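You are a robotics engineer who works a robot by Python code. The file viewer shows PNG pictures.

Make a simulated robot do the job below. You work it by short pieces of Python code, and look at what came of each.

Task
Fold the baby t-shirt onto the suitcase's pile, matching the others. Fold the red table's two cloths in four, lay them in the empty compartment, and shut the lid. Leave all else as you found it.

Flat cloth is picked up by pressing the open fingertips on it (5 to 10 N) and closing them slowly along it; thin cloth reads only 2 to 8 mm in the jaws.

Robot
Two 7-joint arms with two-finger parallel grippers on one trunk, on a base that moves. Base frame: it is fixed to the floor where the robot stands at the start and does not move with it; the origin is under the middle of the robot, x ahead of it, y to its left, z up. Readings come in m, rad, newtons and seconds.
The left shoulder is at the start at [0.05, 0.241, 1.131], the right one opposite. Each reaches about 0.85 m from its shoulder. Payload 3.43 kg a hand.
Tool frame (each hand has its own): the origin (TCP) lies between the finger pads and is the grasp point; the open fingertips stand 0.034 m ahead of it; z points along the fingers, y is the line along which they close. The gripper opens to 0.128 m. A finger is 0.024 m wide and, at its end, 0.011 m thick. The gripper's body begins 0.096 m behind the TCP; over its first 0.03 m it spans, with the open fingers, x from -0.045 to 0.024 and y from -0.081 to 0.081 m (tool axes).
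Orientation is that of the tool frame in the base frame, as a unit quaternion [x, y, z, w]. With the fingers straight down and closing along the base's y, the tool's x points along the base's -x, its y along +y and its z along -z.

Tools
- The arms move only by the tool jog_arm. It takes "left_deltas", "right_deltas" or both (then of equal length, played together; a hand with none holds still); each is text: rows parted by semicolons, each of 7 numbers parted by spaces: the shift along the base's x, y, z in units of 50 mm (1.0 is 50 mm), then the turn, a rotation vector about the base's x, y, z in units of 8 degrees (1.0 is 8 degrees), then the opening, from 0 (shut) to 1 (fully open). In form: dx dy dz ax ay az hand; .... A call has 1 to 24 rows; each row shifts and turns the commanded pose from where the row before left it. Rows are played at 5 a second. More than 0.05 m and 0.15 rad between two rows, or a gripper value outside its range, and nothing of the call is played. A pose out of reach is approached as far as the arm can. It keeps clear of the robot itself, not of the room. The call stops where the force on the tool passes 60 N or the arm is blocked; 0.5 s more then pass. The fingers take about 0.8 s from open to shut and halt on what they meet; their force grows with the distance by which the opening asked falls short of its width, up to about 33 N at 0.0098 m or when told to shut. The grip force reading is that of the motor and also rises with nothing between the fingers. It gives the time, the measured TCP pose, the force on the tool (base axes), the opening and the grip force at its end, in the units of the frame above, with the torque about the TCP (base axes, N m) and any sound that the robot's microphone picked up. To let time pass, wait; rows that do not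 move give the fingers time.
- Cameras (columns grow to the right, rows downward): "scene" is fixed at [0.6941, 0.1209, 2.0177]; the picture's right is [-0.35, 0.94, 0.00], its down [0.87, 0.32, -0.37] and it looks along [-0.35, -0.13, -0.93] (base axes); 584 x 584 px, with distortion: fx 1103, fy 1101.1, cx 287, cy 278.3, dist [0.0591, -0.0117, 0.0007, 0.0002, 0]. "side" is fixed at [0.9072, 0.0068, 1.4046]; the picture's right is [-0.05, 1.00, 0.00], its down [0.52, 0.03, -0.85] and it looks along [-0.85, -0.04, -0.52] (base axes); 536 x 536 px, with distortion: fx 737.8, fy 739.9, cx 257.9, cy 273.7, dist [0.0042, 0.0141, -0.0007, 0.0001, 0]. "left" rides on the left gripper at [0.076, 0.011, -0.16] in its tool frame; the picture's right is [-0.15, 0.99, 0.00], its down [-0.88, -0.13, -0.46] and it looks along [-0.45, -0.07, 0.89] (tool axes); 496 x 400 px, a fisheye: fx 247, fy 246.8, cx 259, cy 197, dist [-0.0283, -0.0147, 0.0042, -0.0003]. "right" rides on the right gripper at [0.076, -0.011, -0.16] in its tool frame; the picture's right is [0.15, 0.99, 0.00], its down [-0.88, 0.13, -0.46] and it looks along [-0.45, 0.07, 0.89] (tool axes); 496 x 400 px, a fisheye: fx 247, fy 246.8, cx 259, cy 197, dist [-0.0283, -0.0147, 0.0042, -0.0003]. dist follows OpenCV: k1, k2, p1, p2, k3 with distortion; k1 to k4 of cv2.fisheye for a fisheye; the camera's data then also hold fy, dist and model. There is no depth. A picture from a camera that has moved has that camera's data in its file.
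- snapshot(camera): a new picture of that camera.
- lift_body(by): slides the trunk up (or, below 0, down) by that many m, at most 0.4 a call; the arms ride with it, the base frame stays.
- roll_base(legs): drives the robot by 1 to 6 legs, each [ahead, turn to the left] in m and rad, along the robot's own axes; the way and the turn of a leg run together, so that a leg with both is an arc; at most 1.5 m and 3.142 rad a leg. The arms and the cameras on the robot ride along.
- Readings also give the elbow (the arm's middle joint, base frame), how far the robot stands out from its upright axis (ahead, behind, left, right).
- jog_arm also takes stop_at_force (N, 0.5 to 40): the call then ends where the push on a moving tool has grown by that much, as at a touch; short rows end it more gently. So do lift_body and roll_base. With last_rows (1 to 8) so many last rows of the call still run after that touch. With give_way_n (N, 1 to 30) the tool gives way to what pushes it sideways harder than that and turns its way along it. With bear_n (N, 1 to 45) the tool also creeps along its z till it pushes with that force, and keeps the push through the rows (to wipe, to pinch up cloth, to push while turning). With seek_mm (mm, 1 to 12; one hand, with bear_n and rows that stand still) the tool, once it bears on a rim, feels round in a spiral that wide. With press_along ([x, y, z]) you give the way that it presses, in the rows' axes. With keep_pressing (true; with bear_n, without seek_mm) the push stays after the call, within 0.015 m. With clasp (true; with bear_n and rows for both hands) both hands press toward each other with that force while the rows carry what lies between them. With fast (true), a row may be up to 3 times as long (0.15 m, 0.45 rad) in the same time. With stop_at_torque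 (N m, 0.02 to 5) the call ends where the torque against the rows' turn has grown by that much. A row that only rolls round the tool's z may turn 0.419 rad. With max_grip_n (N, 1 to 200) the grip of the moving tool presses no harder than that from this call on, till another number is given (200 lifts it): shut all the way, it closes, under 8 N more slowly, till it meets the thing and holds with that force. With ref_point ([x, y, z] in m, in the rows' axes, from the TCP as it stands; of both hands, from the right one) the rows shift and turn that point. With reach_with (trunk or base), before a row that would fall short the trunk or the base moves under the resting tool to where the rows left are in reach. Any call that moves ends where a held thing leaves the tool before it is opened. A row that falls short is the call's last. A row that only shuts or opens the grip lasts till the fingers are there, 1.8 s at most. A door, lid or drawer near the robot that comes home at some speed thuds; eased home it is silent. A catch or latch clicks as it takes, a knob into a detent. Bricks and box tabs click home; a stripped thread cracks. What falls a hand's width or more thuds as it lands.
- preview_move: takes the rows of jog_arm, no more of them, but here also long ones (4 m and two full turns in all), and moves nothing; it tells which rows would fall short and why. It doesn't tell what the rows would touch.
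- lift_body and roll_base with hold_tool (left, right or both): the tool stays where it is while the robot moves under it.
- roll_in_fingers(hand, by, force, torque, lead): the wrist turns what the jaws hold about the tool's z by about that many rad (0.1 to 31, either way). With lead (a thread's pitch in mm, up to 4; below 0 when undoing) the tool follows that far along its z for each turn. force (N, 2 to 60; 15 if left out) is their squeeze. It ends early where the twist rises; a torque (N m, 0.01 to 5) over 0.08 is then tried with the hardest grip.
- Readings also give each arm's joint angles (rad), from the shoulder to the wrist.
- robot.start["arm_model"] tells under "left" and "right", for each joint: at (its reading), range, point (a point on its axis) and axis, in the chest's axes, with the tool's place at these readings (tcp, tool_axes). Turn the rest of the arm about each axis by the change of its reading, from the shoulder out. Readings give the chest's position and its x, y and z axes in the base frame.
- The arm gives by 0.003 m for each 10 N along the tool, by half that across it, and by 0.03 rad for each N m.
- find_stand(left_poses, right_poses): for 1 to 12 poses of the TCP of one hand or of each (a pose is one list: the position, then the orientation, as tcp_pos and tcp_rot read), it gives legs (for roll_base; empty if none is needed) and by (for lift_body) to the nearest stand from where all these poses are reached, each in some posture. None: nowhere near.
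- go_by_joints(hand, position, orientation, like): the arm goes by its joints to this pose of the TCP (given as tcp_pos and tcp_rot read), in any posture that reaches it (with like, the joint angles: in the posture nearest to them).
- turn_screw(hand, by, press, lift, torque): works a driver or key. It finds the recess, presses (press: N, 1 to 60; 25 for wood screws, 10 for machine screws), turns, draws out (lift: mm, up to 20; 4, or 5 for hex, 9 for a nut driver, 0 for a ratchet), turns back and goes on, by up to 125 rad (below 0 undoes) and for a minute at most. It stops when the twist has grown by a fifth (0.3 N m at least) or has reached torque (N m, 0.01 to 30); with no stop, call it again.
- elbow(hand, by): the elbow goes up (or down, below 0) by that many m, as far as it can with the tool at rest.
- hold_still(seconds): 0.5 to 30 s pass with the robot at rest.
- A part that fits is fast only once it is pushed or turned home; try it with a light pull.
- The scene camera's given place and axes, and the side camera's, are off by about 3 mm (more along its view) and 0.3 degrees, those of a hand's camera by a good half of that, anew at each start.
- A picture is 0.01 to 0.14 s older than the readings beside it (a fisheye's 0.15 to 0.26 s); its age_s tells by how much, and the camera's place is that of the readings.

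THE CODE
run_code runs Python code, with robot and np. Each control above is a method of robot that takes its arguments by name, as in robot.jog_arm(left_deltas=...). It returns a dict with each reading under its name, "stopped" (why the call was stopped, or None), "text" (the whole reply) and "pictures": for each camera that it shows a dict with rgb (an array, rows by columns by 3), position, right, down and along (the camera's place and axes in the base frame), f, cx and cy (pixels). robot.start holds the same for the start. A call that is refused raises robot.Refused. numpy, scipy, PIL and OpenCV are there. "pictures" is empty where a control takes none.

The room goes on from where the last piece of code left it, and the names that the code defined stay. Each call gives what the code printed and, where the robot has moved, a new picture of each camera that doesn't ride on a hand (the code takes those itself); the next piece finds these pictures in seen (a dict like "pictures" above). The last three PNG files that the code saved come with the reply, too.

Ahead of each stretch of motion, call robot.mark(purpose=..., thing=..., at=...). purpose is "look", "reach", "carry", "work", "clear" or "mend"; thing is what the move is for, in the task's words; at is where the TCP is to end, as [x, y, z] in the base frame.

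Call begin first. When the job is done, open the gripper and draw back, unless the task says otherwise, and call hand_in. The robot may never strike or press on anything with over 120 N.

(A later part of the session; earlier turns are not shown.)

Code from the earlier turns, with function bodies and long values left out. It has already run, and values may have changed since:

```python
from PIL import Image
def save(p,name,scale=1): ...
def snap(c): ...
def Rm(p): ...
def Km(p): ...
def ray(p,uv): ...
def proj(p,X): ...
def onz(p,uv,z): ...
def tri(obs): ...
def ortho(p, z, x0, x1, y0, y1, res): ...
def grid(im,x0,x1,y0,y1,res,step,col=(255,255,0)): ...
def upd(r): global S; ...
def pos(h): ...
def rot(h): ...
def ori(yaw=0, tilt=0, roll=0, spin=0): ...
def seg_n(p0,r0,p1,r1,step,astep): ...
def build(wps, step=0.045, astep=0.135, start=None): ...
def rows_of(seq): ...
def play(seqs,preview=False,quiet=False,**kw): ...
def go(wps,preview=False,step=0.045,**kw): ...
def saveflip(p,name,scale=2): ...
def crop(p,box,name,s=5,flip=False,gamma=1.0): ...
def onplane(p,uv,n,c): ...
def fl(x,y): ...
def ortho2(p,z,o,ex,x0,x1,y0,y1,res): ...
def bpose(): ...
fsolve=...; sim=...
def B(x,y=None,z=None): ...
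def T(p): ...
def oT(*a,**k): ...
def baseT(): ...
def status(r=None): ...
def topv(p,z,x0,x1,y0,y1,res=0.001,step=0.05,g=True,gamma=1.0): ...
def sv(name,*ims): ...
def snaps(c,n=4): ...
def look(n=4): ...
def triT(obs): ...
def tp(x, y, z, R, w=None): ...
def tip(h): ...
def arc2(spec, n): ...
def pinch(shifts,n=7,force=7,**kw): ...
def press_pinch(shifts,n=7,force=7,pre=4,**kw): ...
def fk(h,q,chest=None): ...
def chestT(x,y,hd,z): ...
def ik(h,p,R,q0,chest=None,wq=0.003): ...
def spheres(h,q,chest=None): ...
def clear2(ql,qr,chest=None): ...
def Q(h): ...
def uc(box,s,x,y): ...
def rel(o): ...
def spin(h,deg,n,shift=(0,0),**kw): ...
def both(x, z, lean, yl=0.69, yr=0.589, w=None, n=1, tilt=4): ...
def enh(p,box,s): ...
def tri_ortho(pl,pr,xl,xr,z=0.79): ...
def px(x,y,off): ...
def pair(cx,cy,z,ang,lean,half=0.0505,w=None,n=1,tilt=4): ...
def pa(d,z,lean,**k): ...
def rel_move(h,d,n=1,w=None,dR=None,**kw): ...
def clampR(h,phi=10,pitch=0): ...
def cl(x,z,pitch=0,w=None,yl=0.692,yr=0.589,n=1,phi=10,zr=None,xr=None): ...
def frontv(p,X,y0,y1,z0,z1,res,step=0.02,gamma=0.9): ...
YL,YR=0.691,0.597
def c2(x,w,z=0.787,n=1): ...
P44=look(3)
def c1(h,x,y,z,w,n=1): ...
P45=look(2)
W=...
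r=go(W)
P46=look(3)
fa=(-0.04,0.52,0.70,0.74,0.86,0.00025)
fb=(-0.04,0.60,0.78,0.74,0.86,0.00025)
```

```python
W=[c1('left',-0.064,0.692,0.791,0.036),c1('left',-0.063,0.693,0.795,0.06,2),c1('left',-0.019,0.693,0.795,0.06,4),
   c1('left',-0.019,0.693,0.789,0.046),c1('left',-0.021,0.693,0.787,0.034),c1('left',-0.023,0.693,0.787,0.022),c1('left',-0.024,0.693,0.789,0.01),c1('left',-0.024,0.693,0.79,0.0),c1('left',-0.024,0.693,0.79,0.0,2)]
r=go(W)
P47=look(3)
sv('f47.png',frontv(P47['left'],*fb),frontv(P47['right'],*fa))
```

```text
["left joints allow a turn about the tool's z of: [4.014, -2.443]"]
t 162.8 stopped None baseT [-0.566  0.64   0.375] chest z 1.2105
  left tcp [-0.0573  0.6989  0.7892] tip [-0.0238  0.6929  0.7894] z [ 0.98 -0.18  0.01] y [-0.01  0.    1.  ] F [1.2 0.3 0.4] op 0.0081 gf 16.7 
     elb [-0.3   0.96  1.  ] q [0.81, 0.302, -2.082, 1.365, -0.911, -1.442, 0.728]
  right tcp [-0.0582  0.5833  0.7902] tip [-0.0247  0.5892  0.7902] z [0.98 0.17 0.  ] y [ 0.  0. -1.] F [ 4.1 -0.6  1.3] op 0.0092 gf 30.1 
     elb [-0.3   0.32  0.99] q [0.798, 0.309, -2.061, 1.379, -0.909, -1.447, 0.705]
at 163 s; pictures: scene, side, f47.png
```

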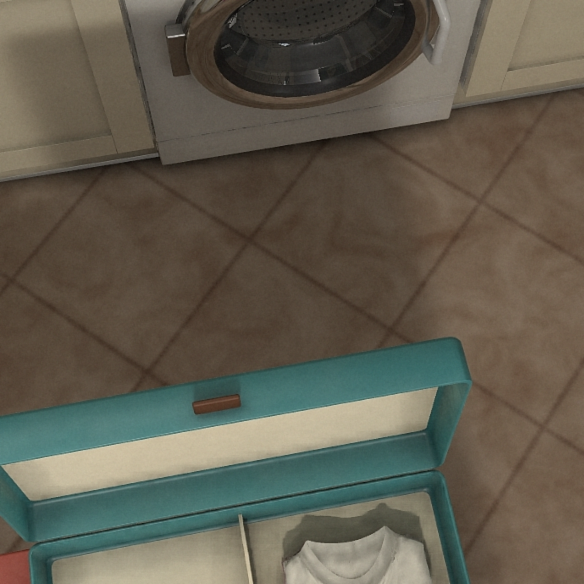

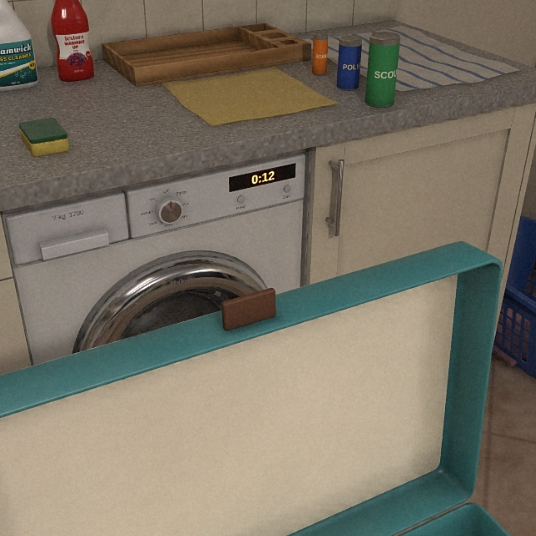

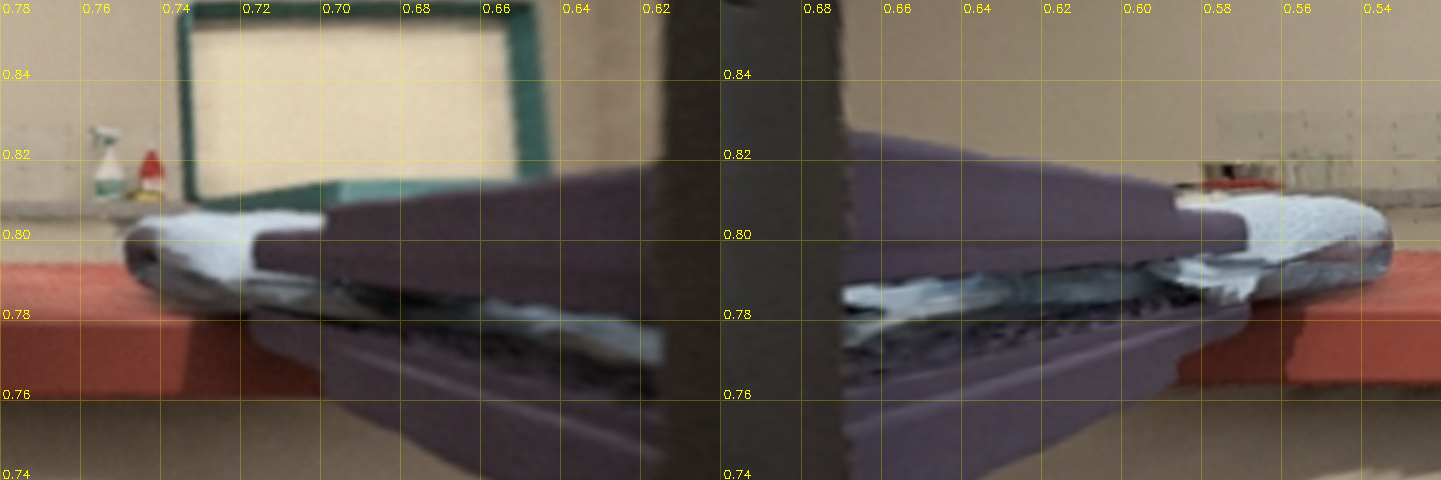

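```python
def c3(x,z,pitch,yc=0.641,w=None,n=1,half=0.052): return cl(x,z,pitch,w,yc+half,yc-half,n)
W=[c3(-0.024,0.815,8,n=2),c3(-0.02,0.87,35),c3(-0.03,0.94,68),c3(-0.07,1.0,90)]
r=go(W,preview=True)
if 'every row' in r['text']:
    robot.mark(purpose='carry',thing='baby t-shirt',at=B(0.46,0.167,0.865).tolist())
    r=go(W)
    P48=look(2)
    sv('c48.png',*[np.array(crop(P48[c],(130,50,390,260),None,3,flip=True,gamma=0.75)) for c in('left','right')])
```

```text
14 rows: every row is in reach
["left joints allow a turn about the tool's z of: [2.443, -3.491]", "right joints allow a turn about the tool's z of: [3.491, -2.443]"]
t 168.5 stopped None baseT [-0.566  0.64   0.375] chest z 1.2113
  left tcp [-0.0704  0.6988  1.0343] tip [-0.0704  0.6928  1.0008] z [ 0.   -0.18 -0.98] y [1. 0. 0.] F [ 1.1 -0.3 -0.5] op 0.008 gf 16.0 
     elb [-0.23  0.99  1.23] q [1.627, 0.436, -1.475, 1.525, 1.696, -1.534, -0.48]
  right tcp [-0.0696  0.5833  1.0343] tip [-0.0697  0.5893  1.0008] z [-0.    0.18 -0.98] y [-1. -0.  0.] F [ 1.2 -1.2 -1.2] op 0.009 gf 29.0 
     elb [-0.22  0.29  1.22] q [1.607, 0.44, -1.449, 1.527, 1.681, -1.552, -0.468]
at 169 s; pictures: scene, side, c48.png
```

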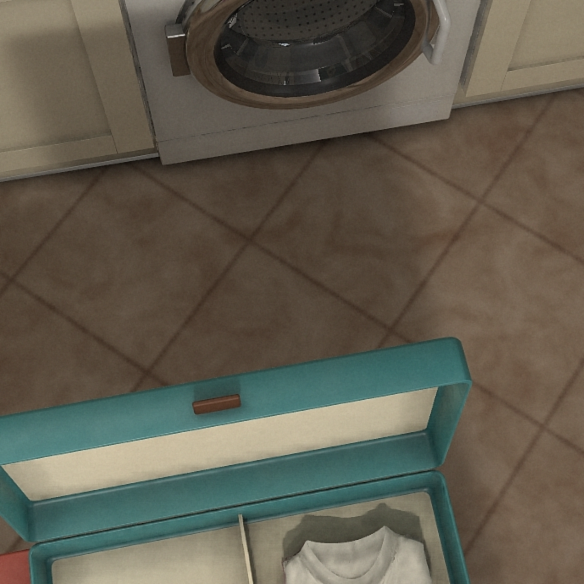

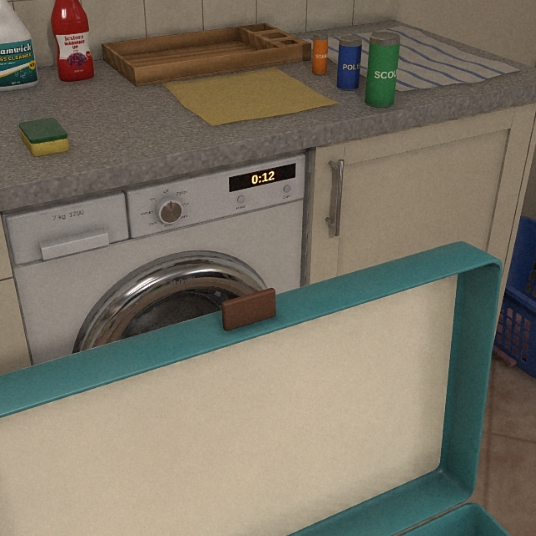

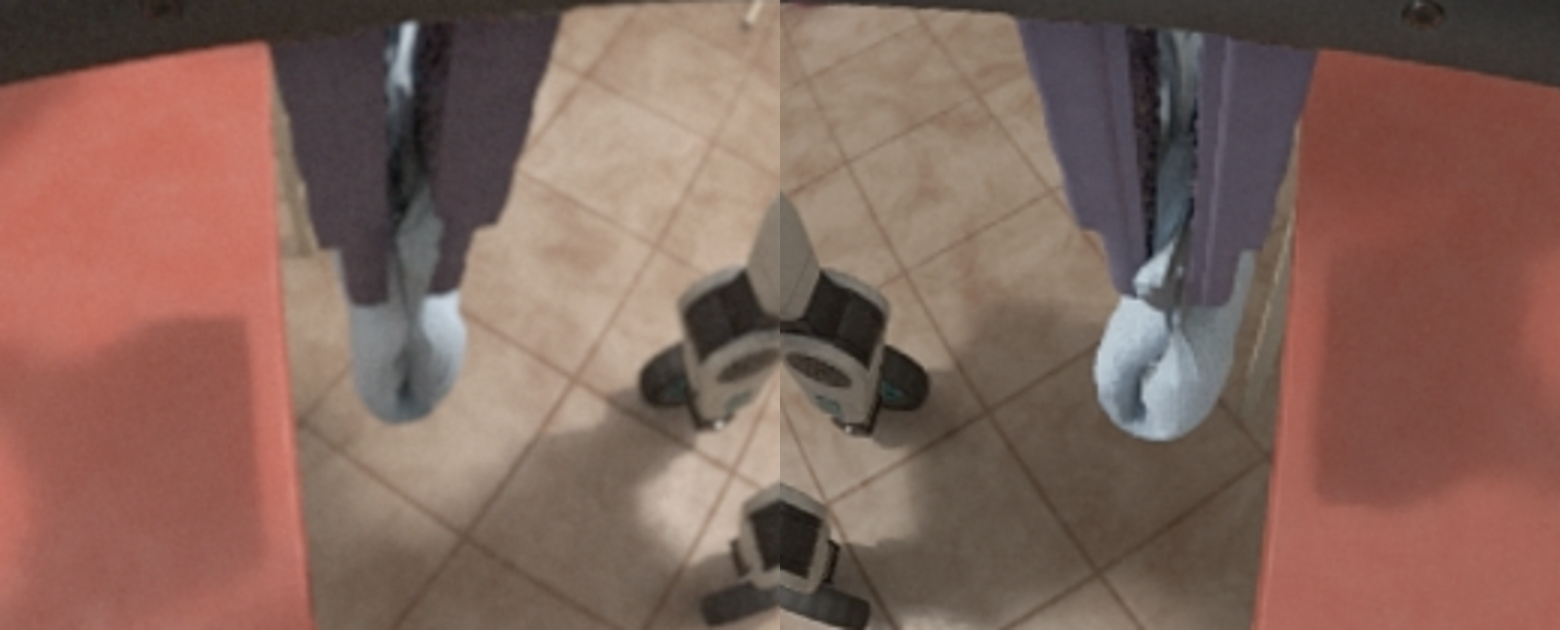

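```python
b=baseT()
a1=np.radians(-88-b[2]); a2=np.radians(88)
sol=fsolve(lambda x: sim(b,[[x[0],a1],[x[1],0],[x[0],a2]])[:2]-np.array([-0.26,0.125]),[0.25,0.2]); print(sol)
r=upd(robot.roll_base(legs=[[sol[0],a1],[sol[1],0]])); print(r['stopped'],baseT())
b=baseT()
a2=np.radians(-b[2])
sol=fsolve(lambda x: sim(b,[[x[0],0],[x[1],a2]])[:2]-np.array([-0.26,0.125]),[0.0,0.25]); print(sol)
legs=[[sol[1],a2]] if abs(sol[0])<0.02 else [[sol[0],0],[sol[1],a2]]
if not r['stopped']:
    r=upd(robot.roll_base(legs=legs)); status()
P49=look(2)
saveflip(P49['left'],'l49.png');saveflip(P49['right'],'r49.png')
```

```text
[0.229  0.2282]
None [ -0.4175   0.2655 -90.1632]
[-0.0174  0.2477]
t 185.1 stopped stopped in leg 1: the robot was blocked (the scanner: something stands in the base's way); the commanded pose is now the measured one baseT [-0.26   0.113 -0.886] chest z 1.2113
  left tcp [0.2296 0.1631 1.0342] tip [0.2295 0.1572 1.0007] z [-0.   -0.17 -0.99] y [ 1.   -0.01  0.  ] F [ 1.1 -0.4 -1.1] op 0.0078 gf 15.4 
     elb [0.08 0.46 1.23] q [1.625, 0.435, -1.473, 1.524, 1.695, -1.539, -0.471]
  right tcp [0.2272 0.0462 1.0337] tip [0.2271 0.0522 1.0002] z [-0.    0.18 -0.98] y [-1.    0.02  0.01] F [ 1.9 -0.5 -1.8] op 0.0086 gf 27.4 
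     elb [ 0.07 -0.25  1.22] q [1.604, 0.438, -1.447, 1.524, 1.682, -1.555, -0.476]
at 185 s; pictures: scene, side, l49.png, r49.png
```

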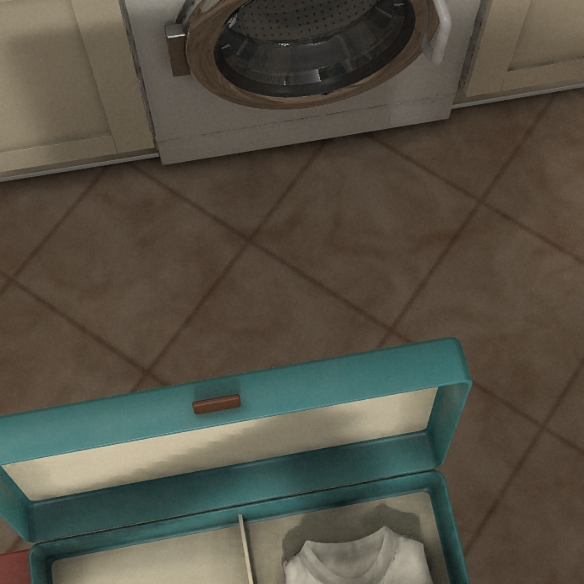

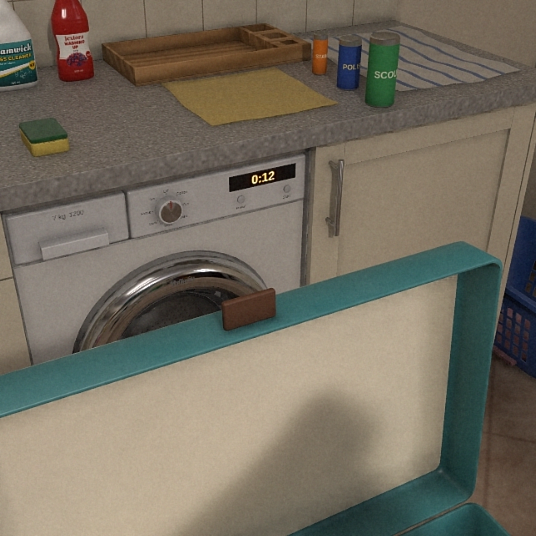

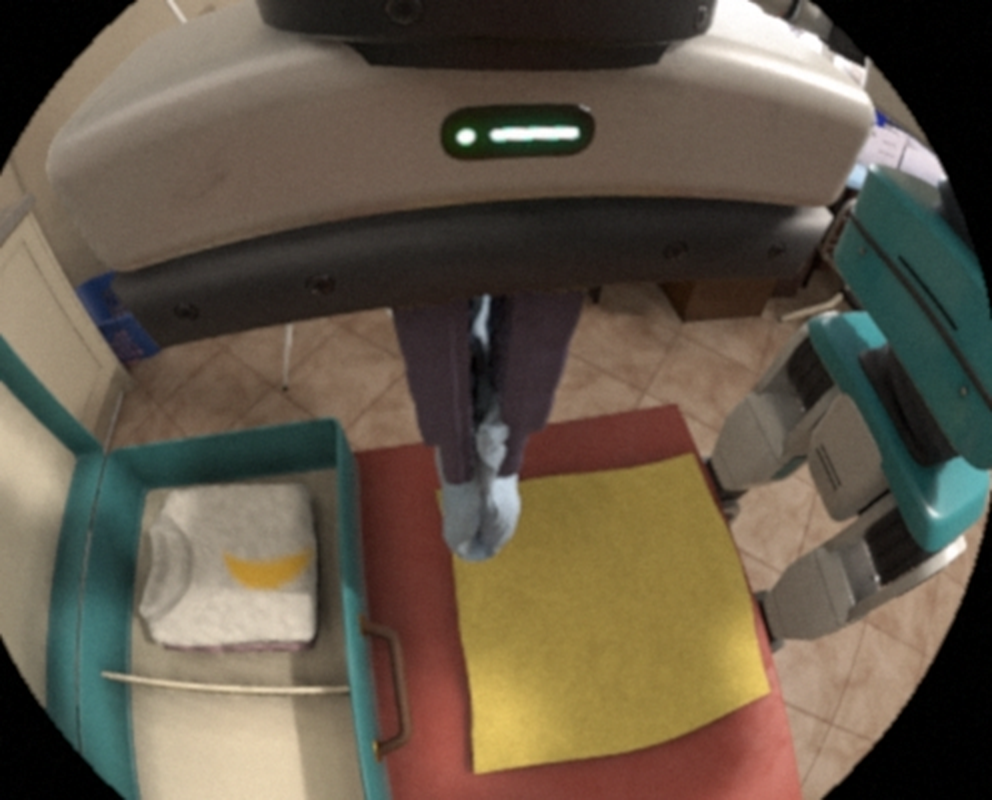

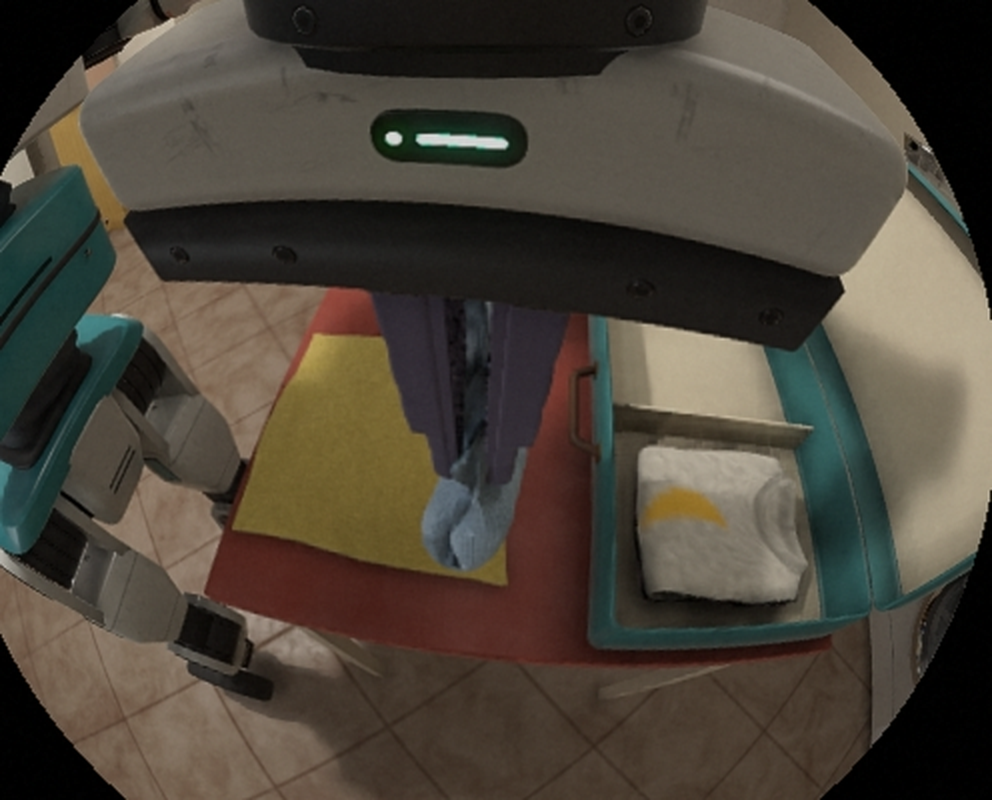

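```python
status()
P49=look(4)
a=(0.28,0.62,-0.03,0.27,0.0005)
sv('o49.png',topv(P49['left'],0.808,*a,0.02),topv(P49['right'],0.808,*a,0.02),topv(seen['scene'],0.808,*a,0.02))
print('case near-right',triT([(P49['left'],fl(336,421)),(P49['right'],fl(596,643))]))
print('divider far',triT([(P49['left'],fl(103,674)),(P49['right'],fl(811,429))]))
print('moon tip',triT([(P49['left'],fl(222,555)),(P49['right'],fl(728,526))]))
print('table D',triT([(P49['left'],fl(678,406)),(P49['right'],fl(206,596))]))
print('yellow NR',triT([(P49['left'],fl(693,455)),(P49['right'],fl(233,529))]))
print('yellow FR',triT([(P49['left'],fl(436,488)),(P49['right'],fl(507,586))]))
```

```text
t 185.1 stopped stopped in leg 1: the robot was blocked (the scanner: something stands in the base's way); the commanded pose is now the measured one baseT [-0.26   0.113 -0.886] chest z 1.2113
  left tcp [0.2296 0.1631 1.0342] tip [0.2295 0.1572 1.0007] z [-0.   -0.17 -0.99] y [ 1.   -0.01  0.  ] F [ 1.1 -0.4 -1.1] op 0.0078 gf 15.4 
     elb [0.08 0.46 1.23] q [1.625, 0.435, -1.473, 1.524, 1.695, -1.539, -0.471]
  right tcp [0.2272 0.0462 1.0337] tip [0.2271 0.0522 1.0002] z [-0.    0.18 -0.98] y [-1.    0.02  0.01] F [ 1.9 -0.5 -1.8] op 0.0086 gf 27.4 
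     elb [ 0.07 -0.25  1.22] q [1.604, 0.438, -1.447, 1.524, 1.682, -1.555, -0.476]
case near-right (array([0.3267, 0.0082, 0.8361]), [[-2.6, 0.0], [-3.3, 0.1]])
divider far (array([0.5757, 0.2338, 0.8201]), [[0.3, 0.1], [0.2, -0.1]])
moon tip (array([0.445 , 0.1163, 0.8168]), [[0.9, 0.1], [0.8, -0.1]])
table D (array([-0.0131,  0.0011,  0.7662]), [[1.5, -0.7], [1.8, 0.8]])
yellow NR (array([0.0018, 0.0697, 0.7794]), [[1.1, -0.5], [1.2, 0.6]])
yellow FR (array([0.2554, 0.0601, 0.7871]), [[1.4, -0.1], [1.5, 0.2]])
at 187 s; pictures: o49.png
```

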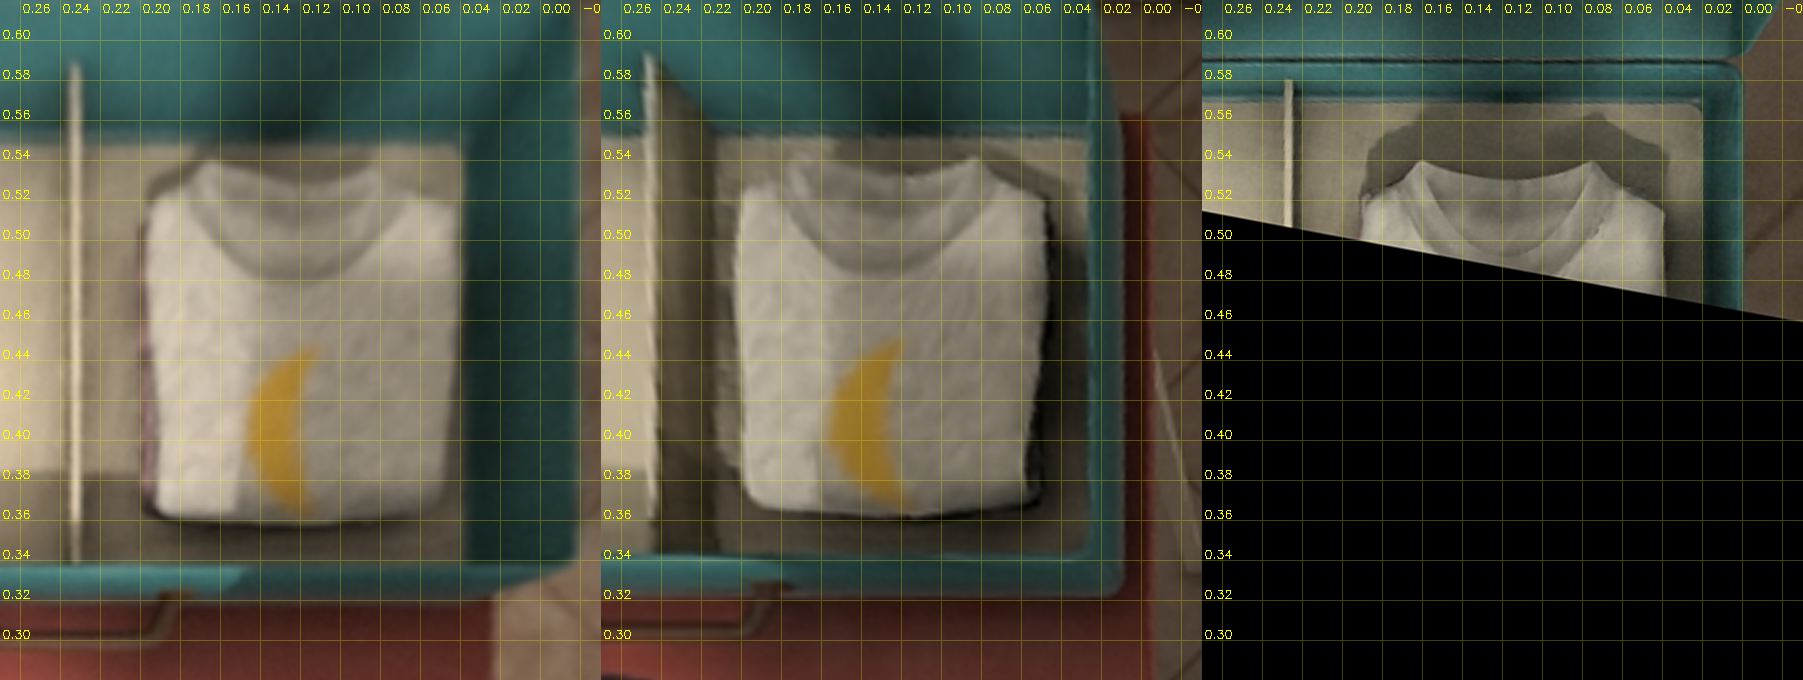

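```python
def c4(x,z,lean,w=None,n=1,yc=0.12): return c3(x,z,90-lean,yc,w,n)
W=[c4(0.285,0.935,-12,n=3),c4(0.335,0.915,-4,n=3),c4(0.385,0.892,6,n=3),c4(0.42,0.877,13,n=3),c4(0.44,0.859,17,n=2),c4(0.452,0.844,20,n=2)]
Wrel=[c4(0.456,0.848,21,0.03),c4(0.45,0.885,20,0.036),c4(0.48,0.895,27,0.036),c4(0.51,0.885,34,0.036)]
r=go(W+Wrel,preview=True)
r=go(W,preview=True)
if 'every row' in r['text']:
    robot.mark(purpose='carry',thing='baby t-shirt',at=B(0.44,0.177,0.875).tolist())
    r=go(W[:4])
    P50=look(2)
    sv('c50.png',*[np.array(crop(P50[c],(110,50,410,260),None,3,flip=True,gamma=0.75)) for c in('left','right')])
```

```text
20 rows: every row is in reach
16 rows: every row is in reach
["left joints allow a turn about the tool's z of: [1.92, -4.014]", "right joints allow a turn about the tool's z of: [4.014, -1.92]", 'stops so far: 1']
t 192.5 stopped None baseT [-0.26   0.113 -0.886] chest z 1.2119
  left tcp [0.4124 0.1777 0.9099] tip [0.4198 0.1717 0.8773] z [ 0.22 -0.18 -0.96] y [ 0.98 -0.    0.22] F [ 1.5 -0.9  0.8] op 0.0078 gf 14.9 
     elb [0.1  0.36 1.17] q [1.435, 0.101, -1.553, 0.637, 1.524, -1.182, -1.044]
  right tcp [0.4124 0.062  0.9096] tip [0.4201 0.0679 0.877 ] z [ 0.23  0.17 -0.96] y [-0.97  0.   -0.23] F [ 1.5 -2.3 -0.4] op 0.0085 gf 27.3 
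     elb [ 0.09 -0.1   1.17] q [1.422, -0.03, -1.499, 0.487, 1.48, -1.189, -1.101]
at 192 s; pictures: scene, side, c50.png
```

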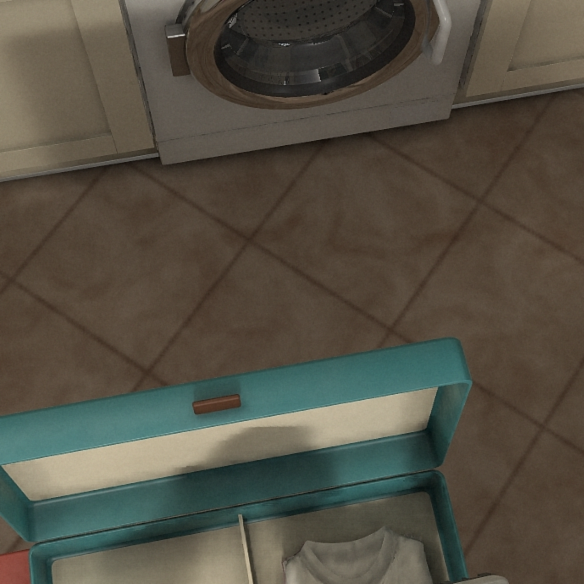

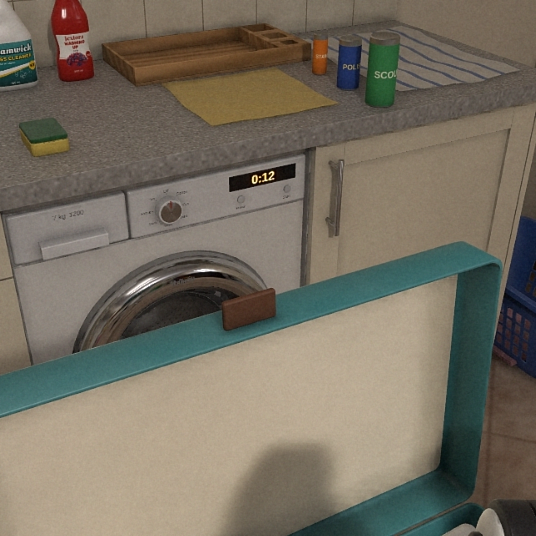

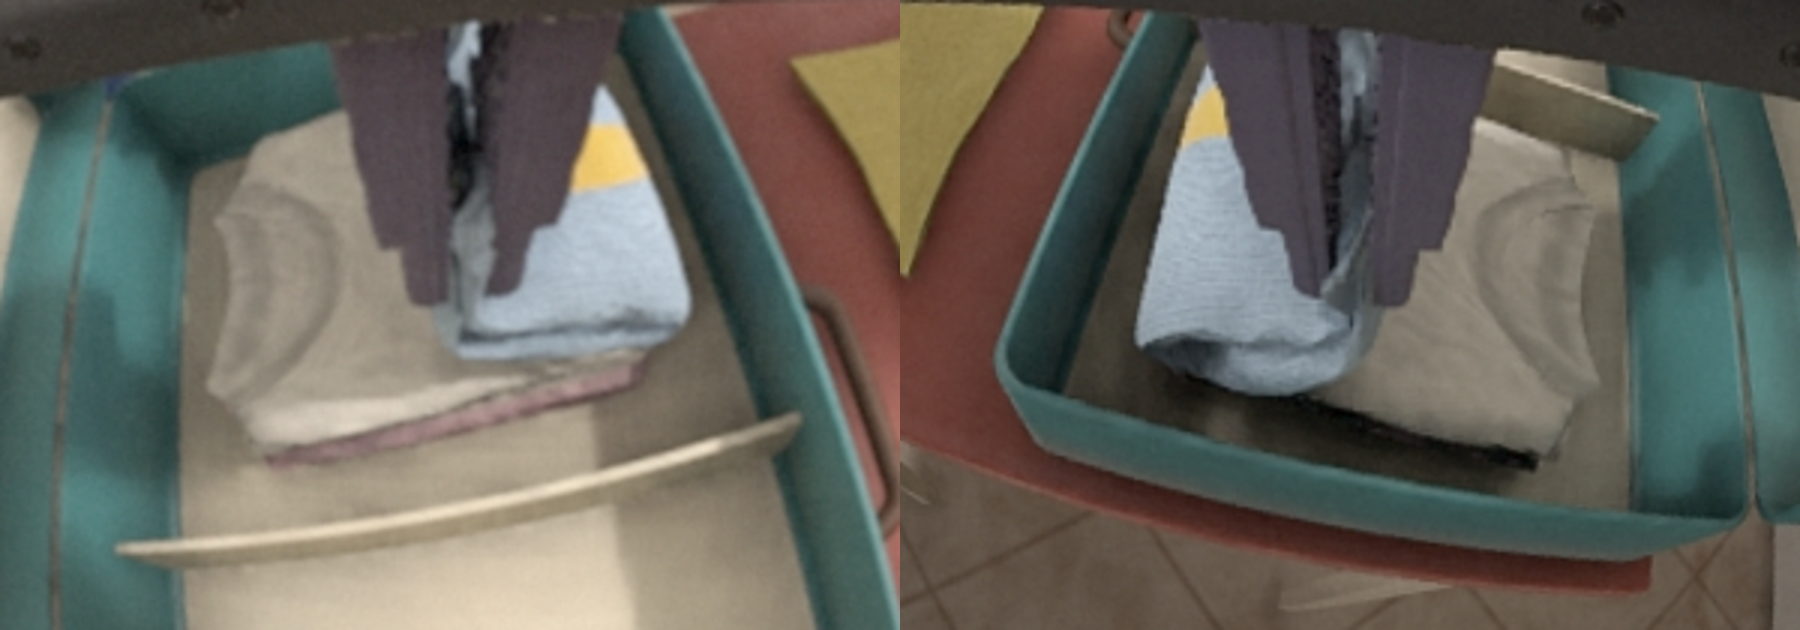

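```python
r=go([c4(0.438,0.86,16,n=2),c4(0.448,0.846,19,n=2)])
P51=look(3)
sv('c51.png',*[np.array(crop(P51[c],(110,50,410,260),None,3,flip=True,gamma=0.75)) for c in('left','right')])
a=(0.30,0.60,-0.01,0.25,0.0005)
sv('o51.png',topv(P51['left'],0.822,*a,0.02),topv(P51['right'],0.822,*a,0.02))
```

```text
["left joints allow a turn about the tool's z of: [1.92, -4.014]", "right joints allow a turn about the tool's z of: [4.363, -1.745]", 'stops so far: 1']
t 193.7 stopped None baseT [-0.26   0.113 -0.886] chest z 1.212
  left tcp [0.4365 0.178  0.8779] tip [0.4475 0.1723 0.8462] z [ 0.32 -0.17 -0.93] y [ 0.94 -0.    0.33] F [-0.5  0.8  1.6] op 0.0078 gf 15.2 
     elb [0.09 0.35 1.15] q [1.372, 0.058, -1.564, 0.55, 1.456, -1.026, -1.077]
  right tcp [0.4364 0.0622 0.8781] tip [0.4472 0.0681 0.8464] z [ 0.32  0.17 -0.93] y [-0.95 -0.   -0.32] F [ 2.3 -1.5  0.3] op 0.0085 gf 27.1 
     elb [ 0.08 -0.07  1.15] q [1.367, -0.155, -1.478, 0.222, 1.463, -1.037, -1.26]
at 194 s; pictures: scene, side, c51.png, o51.png
```

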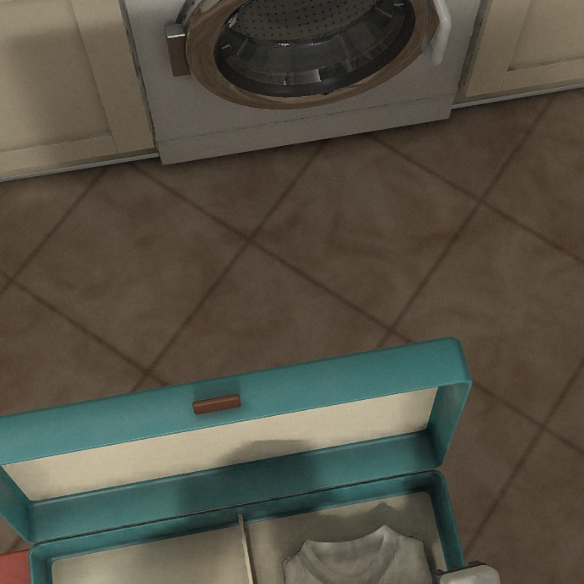

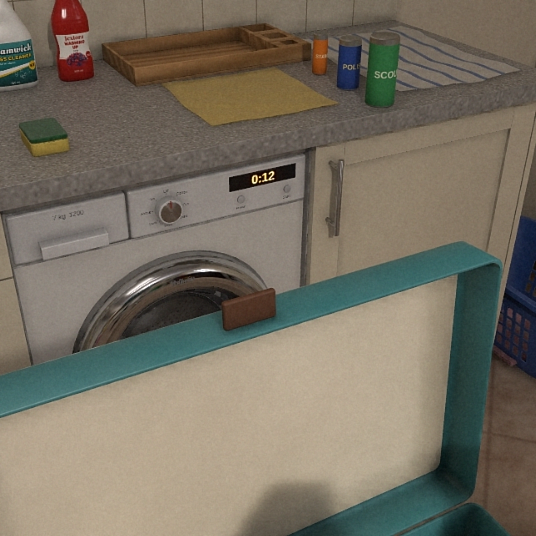

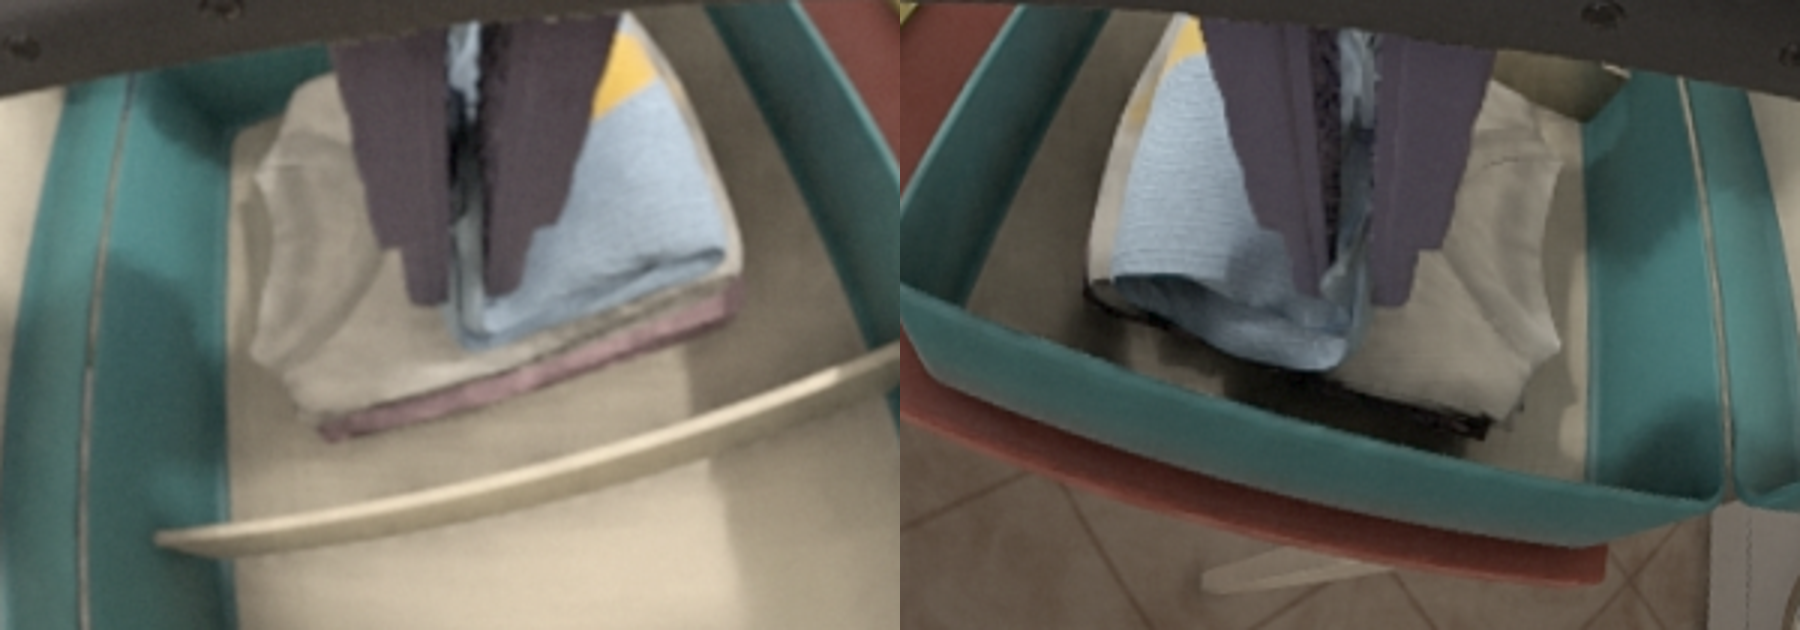

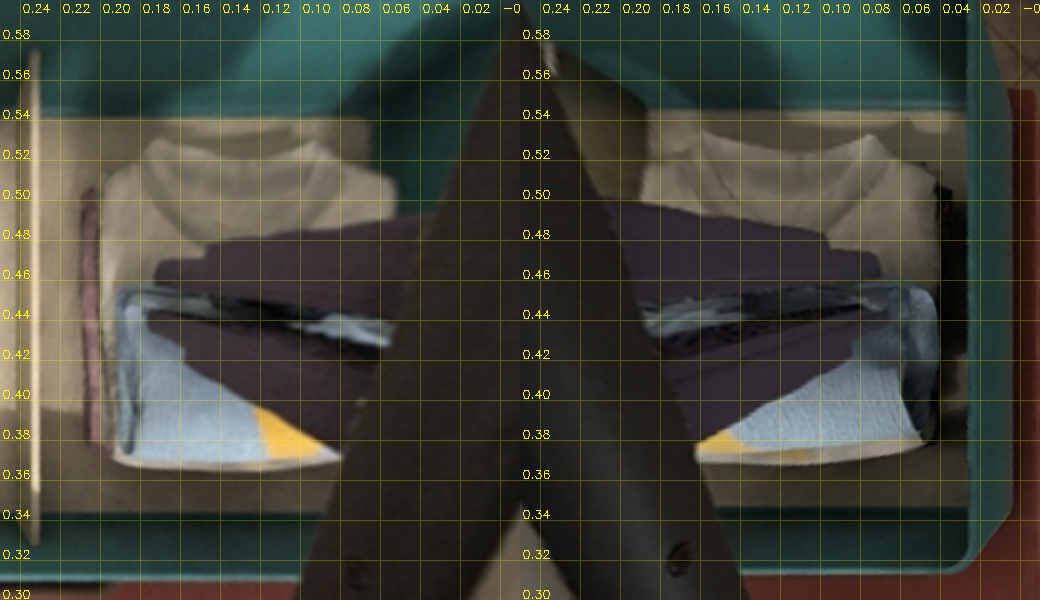

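```python
W=[c4(0.449,0.852,21,0.026,n=2),c4(0.46,0.864,24,0.046,n=2),c4(0.478,0.888,28,0.05,n=3),c4(0.50,0.90,33,0.05,n=3)]
r=go(W,preview=True)
if 'every row' in r['text']:
    robot.mark(purpose='clear',thing='baby t-shirt',at=B(0.48,0.177,0.93).tolist())
    r=go(W)
    P52=look(3)
    sv('c52.png',*[np.array(crop(P52[c],(110,50,410,260),None,3,flip=True,gamma=0.75)) for c in('left','right')])
```

```text
10 rows: every row is in reach
["left joints allow a turn about the tool's z of: [1.92, -4.014]", "right joints allow a turn about the tool's z of: [4.014, -1.92]", 'stops so far: 1']
t 198.3 stopped None baseT [-0.26   0.113 -0.886] chest z 1.2108
  left tcp [0.4821 0.1769 0.9273] tip [0.5004 0.171  0.8993] z [ 0.54 -0.17 -0.82] y [0.84 0.   0.55] F [ 1.1 -0.2 -0.9] op 0.049 gf 0.0 
     elb [0.1  0.36 1.17] q [1.44, 0.117, -1.642, 0.679, 1.349, -0.843, -0.942]
  right tcp [0.4826 0.0626 0.9279] tip [0.5008 0.0686 0.8998] z [ 0.53  0.18 -0.83] y [-0.84  0.   -0.54] F [ 4.4 -3.5 -0.9] op 0.049 gf 0.0 
     elb [ 0.09 -0.11  1.16] q [1.426, -0.021, -1.597, 0.501, 1.377, -0.848, -1.049]
at 198 s; pictures: scene, side, c52.png
```

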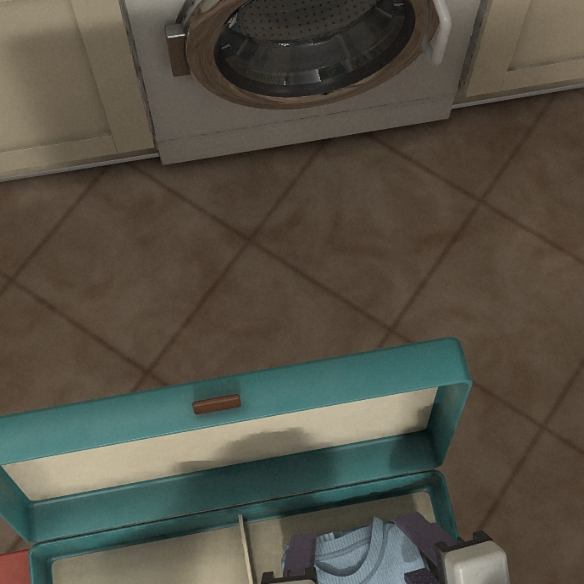

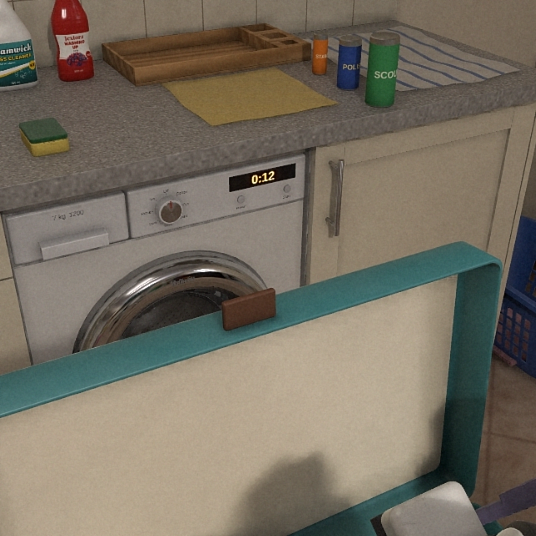

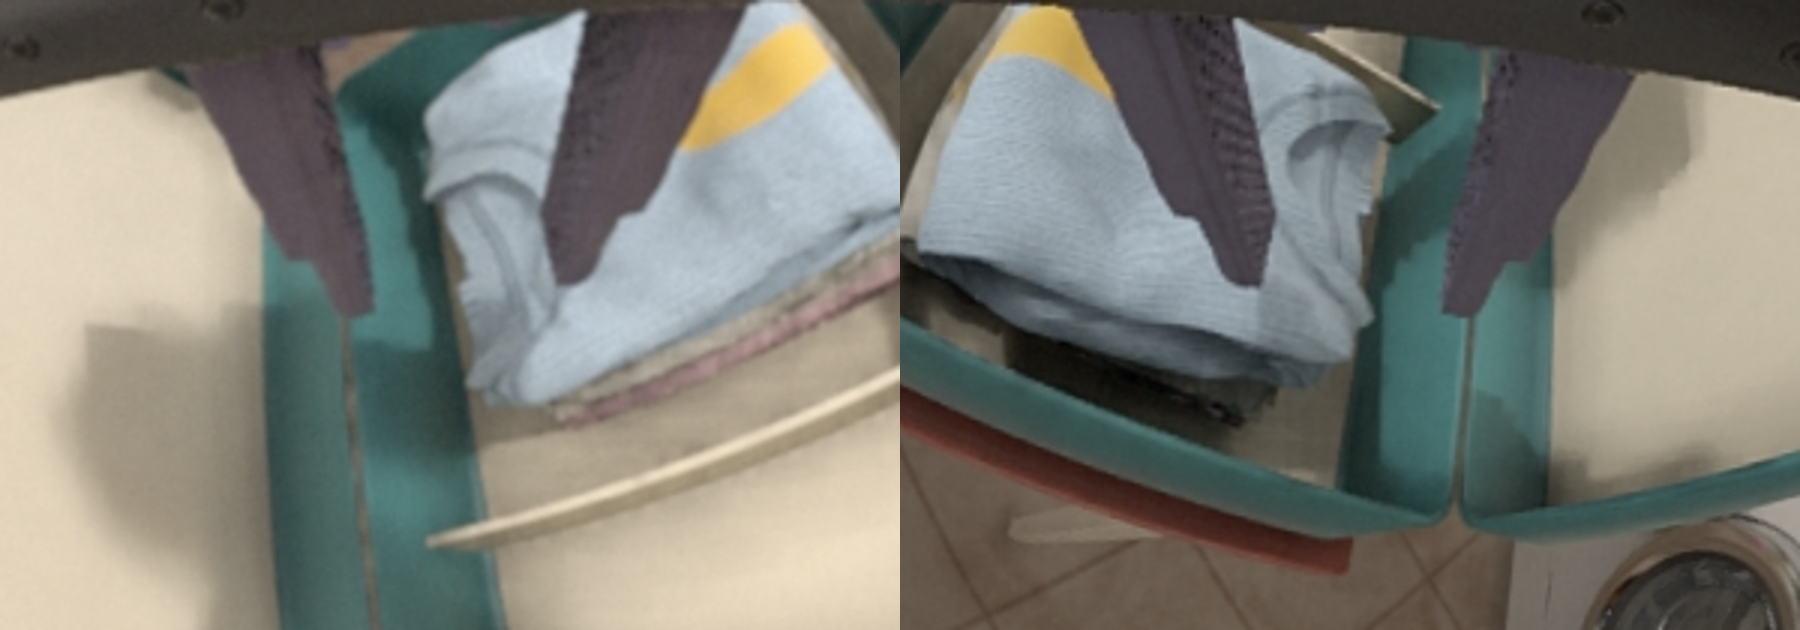

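```python
W=[{'left':tp(0.44,0.20,0.94,oT(-80,8,22),0.05),'right':tp(0.38,0.03,0.95,oT(80,8,-18),0.04)},
   {'left':tp(0.37,0.18,0.96,oT(-45,10,8),0.09),'right':tp(0.16,-0.01,0.95,oT(35,4,-4),0.03)}]
r=go(W,preview=True)
if 'every row' in r['text']:
    robot.mark(purpose='reach',thing='yellow cloth',at=B(0.243,0.077,0.816).tolist())
    r=go(W)
    P53=look(4)
    saveflip(P53['left'],'l53.png')
    a=(0.30,0.60,-0.01,0.25,0.0005)
    sv('o53.png',topv(P53['left'],0.828,*a,0.02),topv(seen['scene'],0.828,*a,0.02))
    sv('o53b.png',topv(P53['right'],0.783,-0.03,0.32,0.0,0.36,0.0005,0.02),topv(P49['left'],0.783,-0.03,0.32,0.0,0.36,0.0005,0.02))
```

```text
9 rows: every row is in reach
["left joints allow a turn about the tool's z of: [2.967, -2.967]", "right joints allow a turn about the tool's z of: [2.269, -3.665]", 'stops so far: 1']
t 201.0 stopped None baseT [-0.26   0.113 -0.886] chest z 1.2094
  left tcp [0.3628 0.1813 0.994 ] tip [0.3703 0.1805 0.9609] z [ 0.22 -0.02 -0.97] y [0.68 0.72 0.14] F [ 0.   0.8 -0.3] op 0.09 gf 0.1 
     elb [0.1  0.4  1.22] q [1.621, 0.222, -1.613, 1.051, 1.475, -1.405, 0.086]
  right tcp [ 0.1556 -0.0106  0.9837] tip [ 0.159  -0.0113  0.9499] z [ 0.1  -0.02 -0.99] y [-0.57  0.82 -0.07] F [ 2.1 -1.2  1. ] op 0.0297 gf 0.0 
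     elb [ 0.04 -0.29  1.24] q [1.674, 0.606, -1.658, 1.969, 1.532, -1.508, 0.737]
at 201 s; pictures: scene, side, l53.png, o53.png, o53b.png
```

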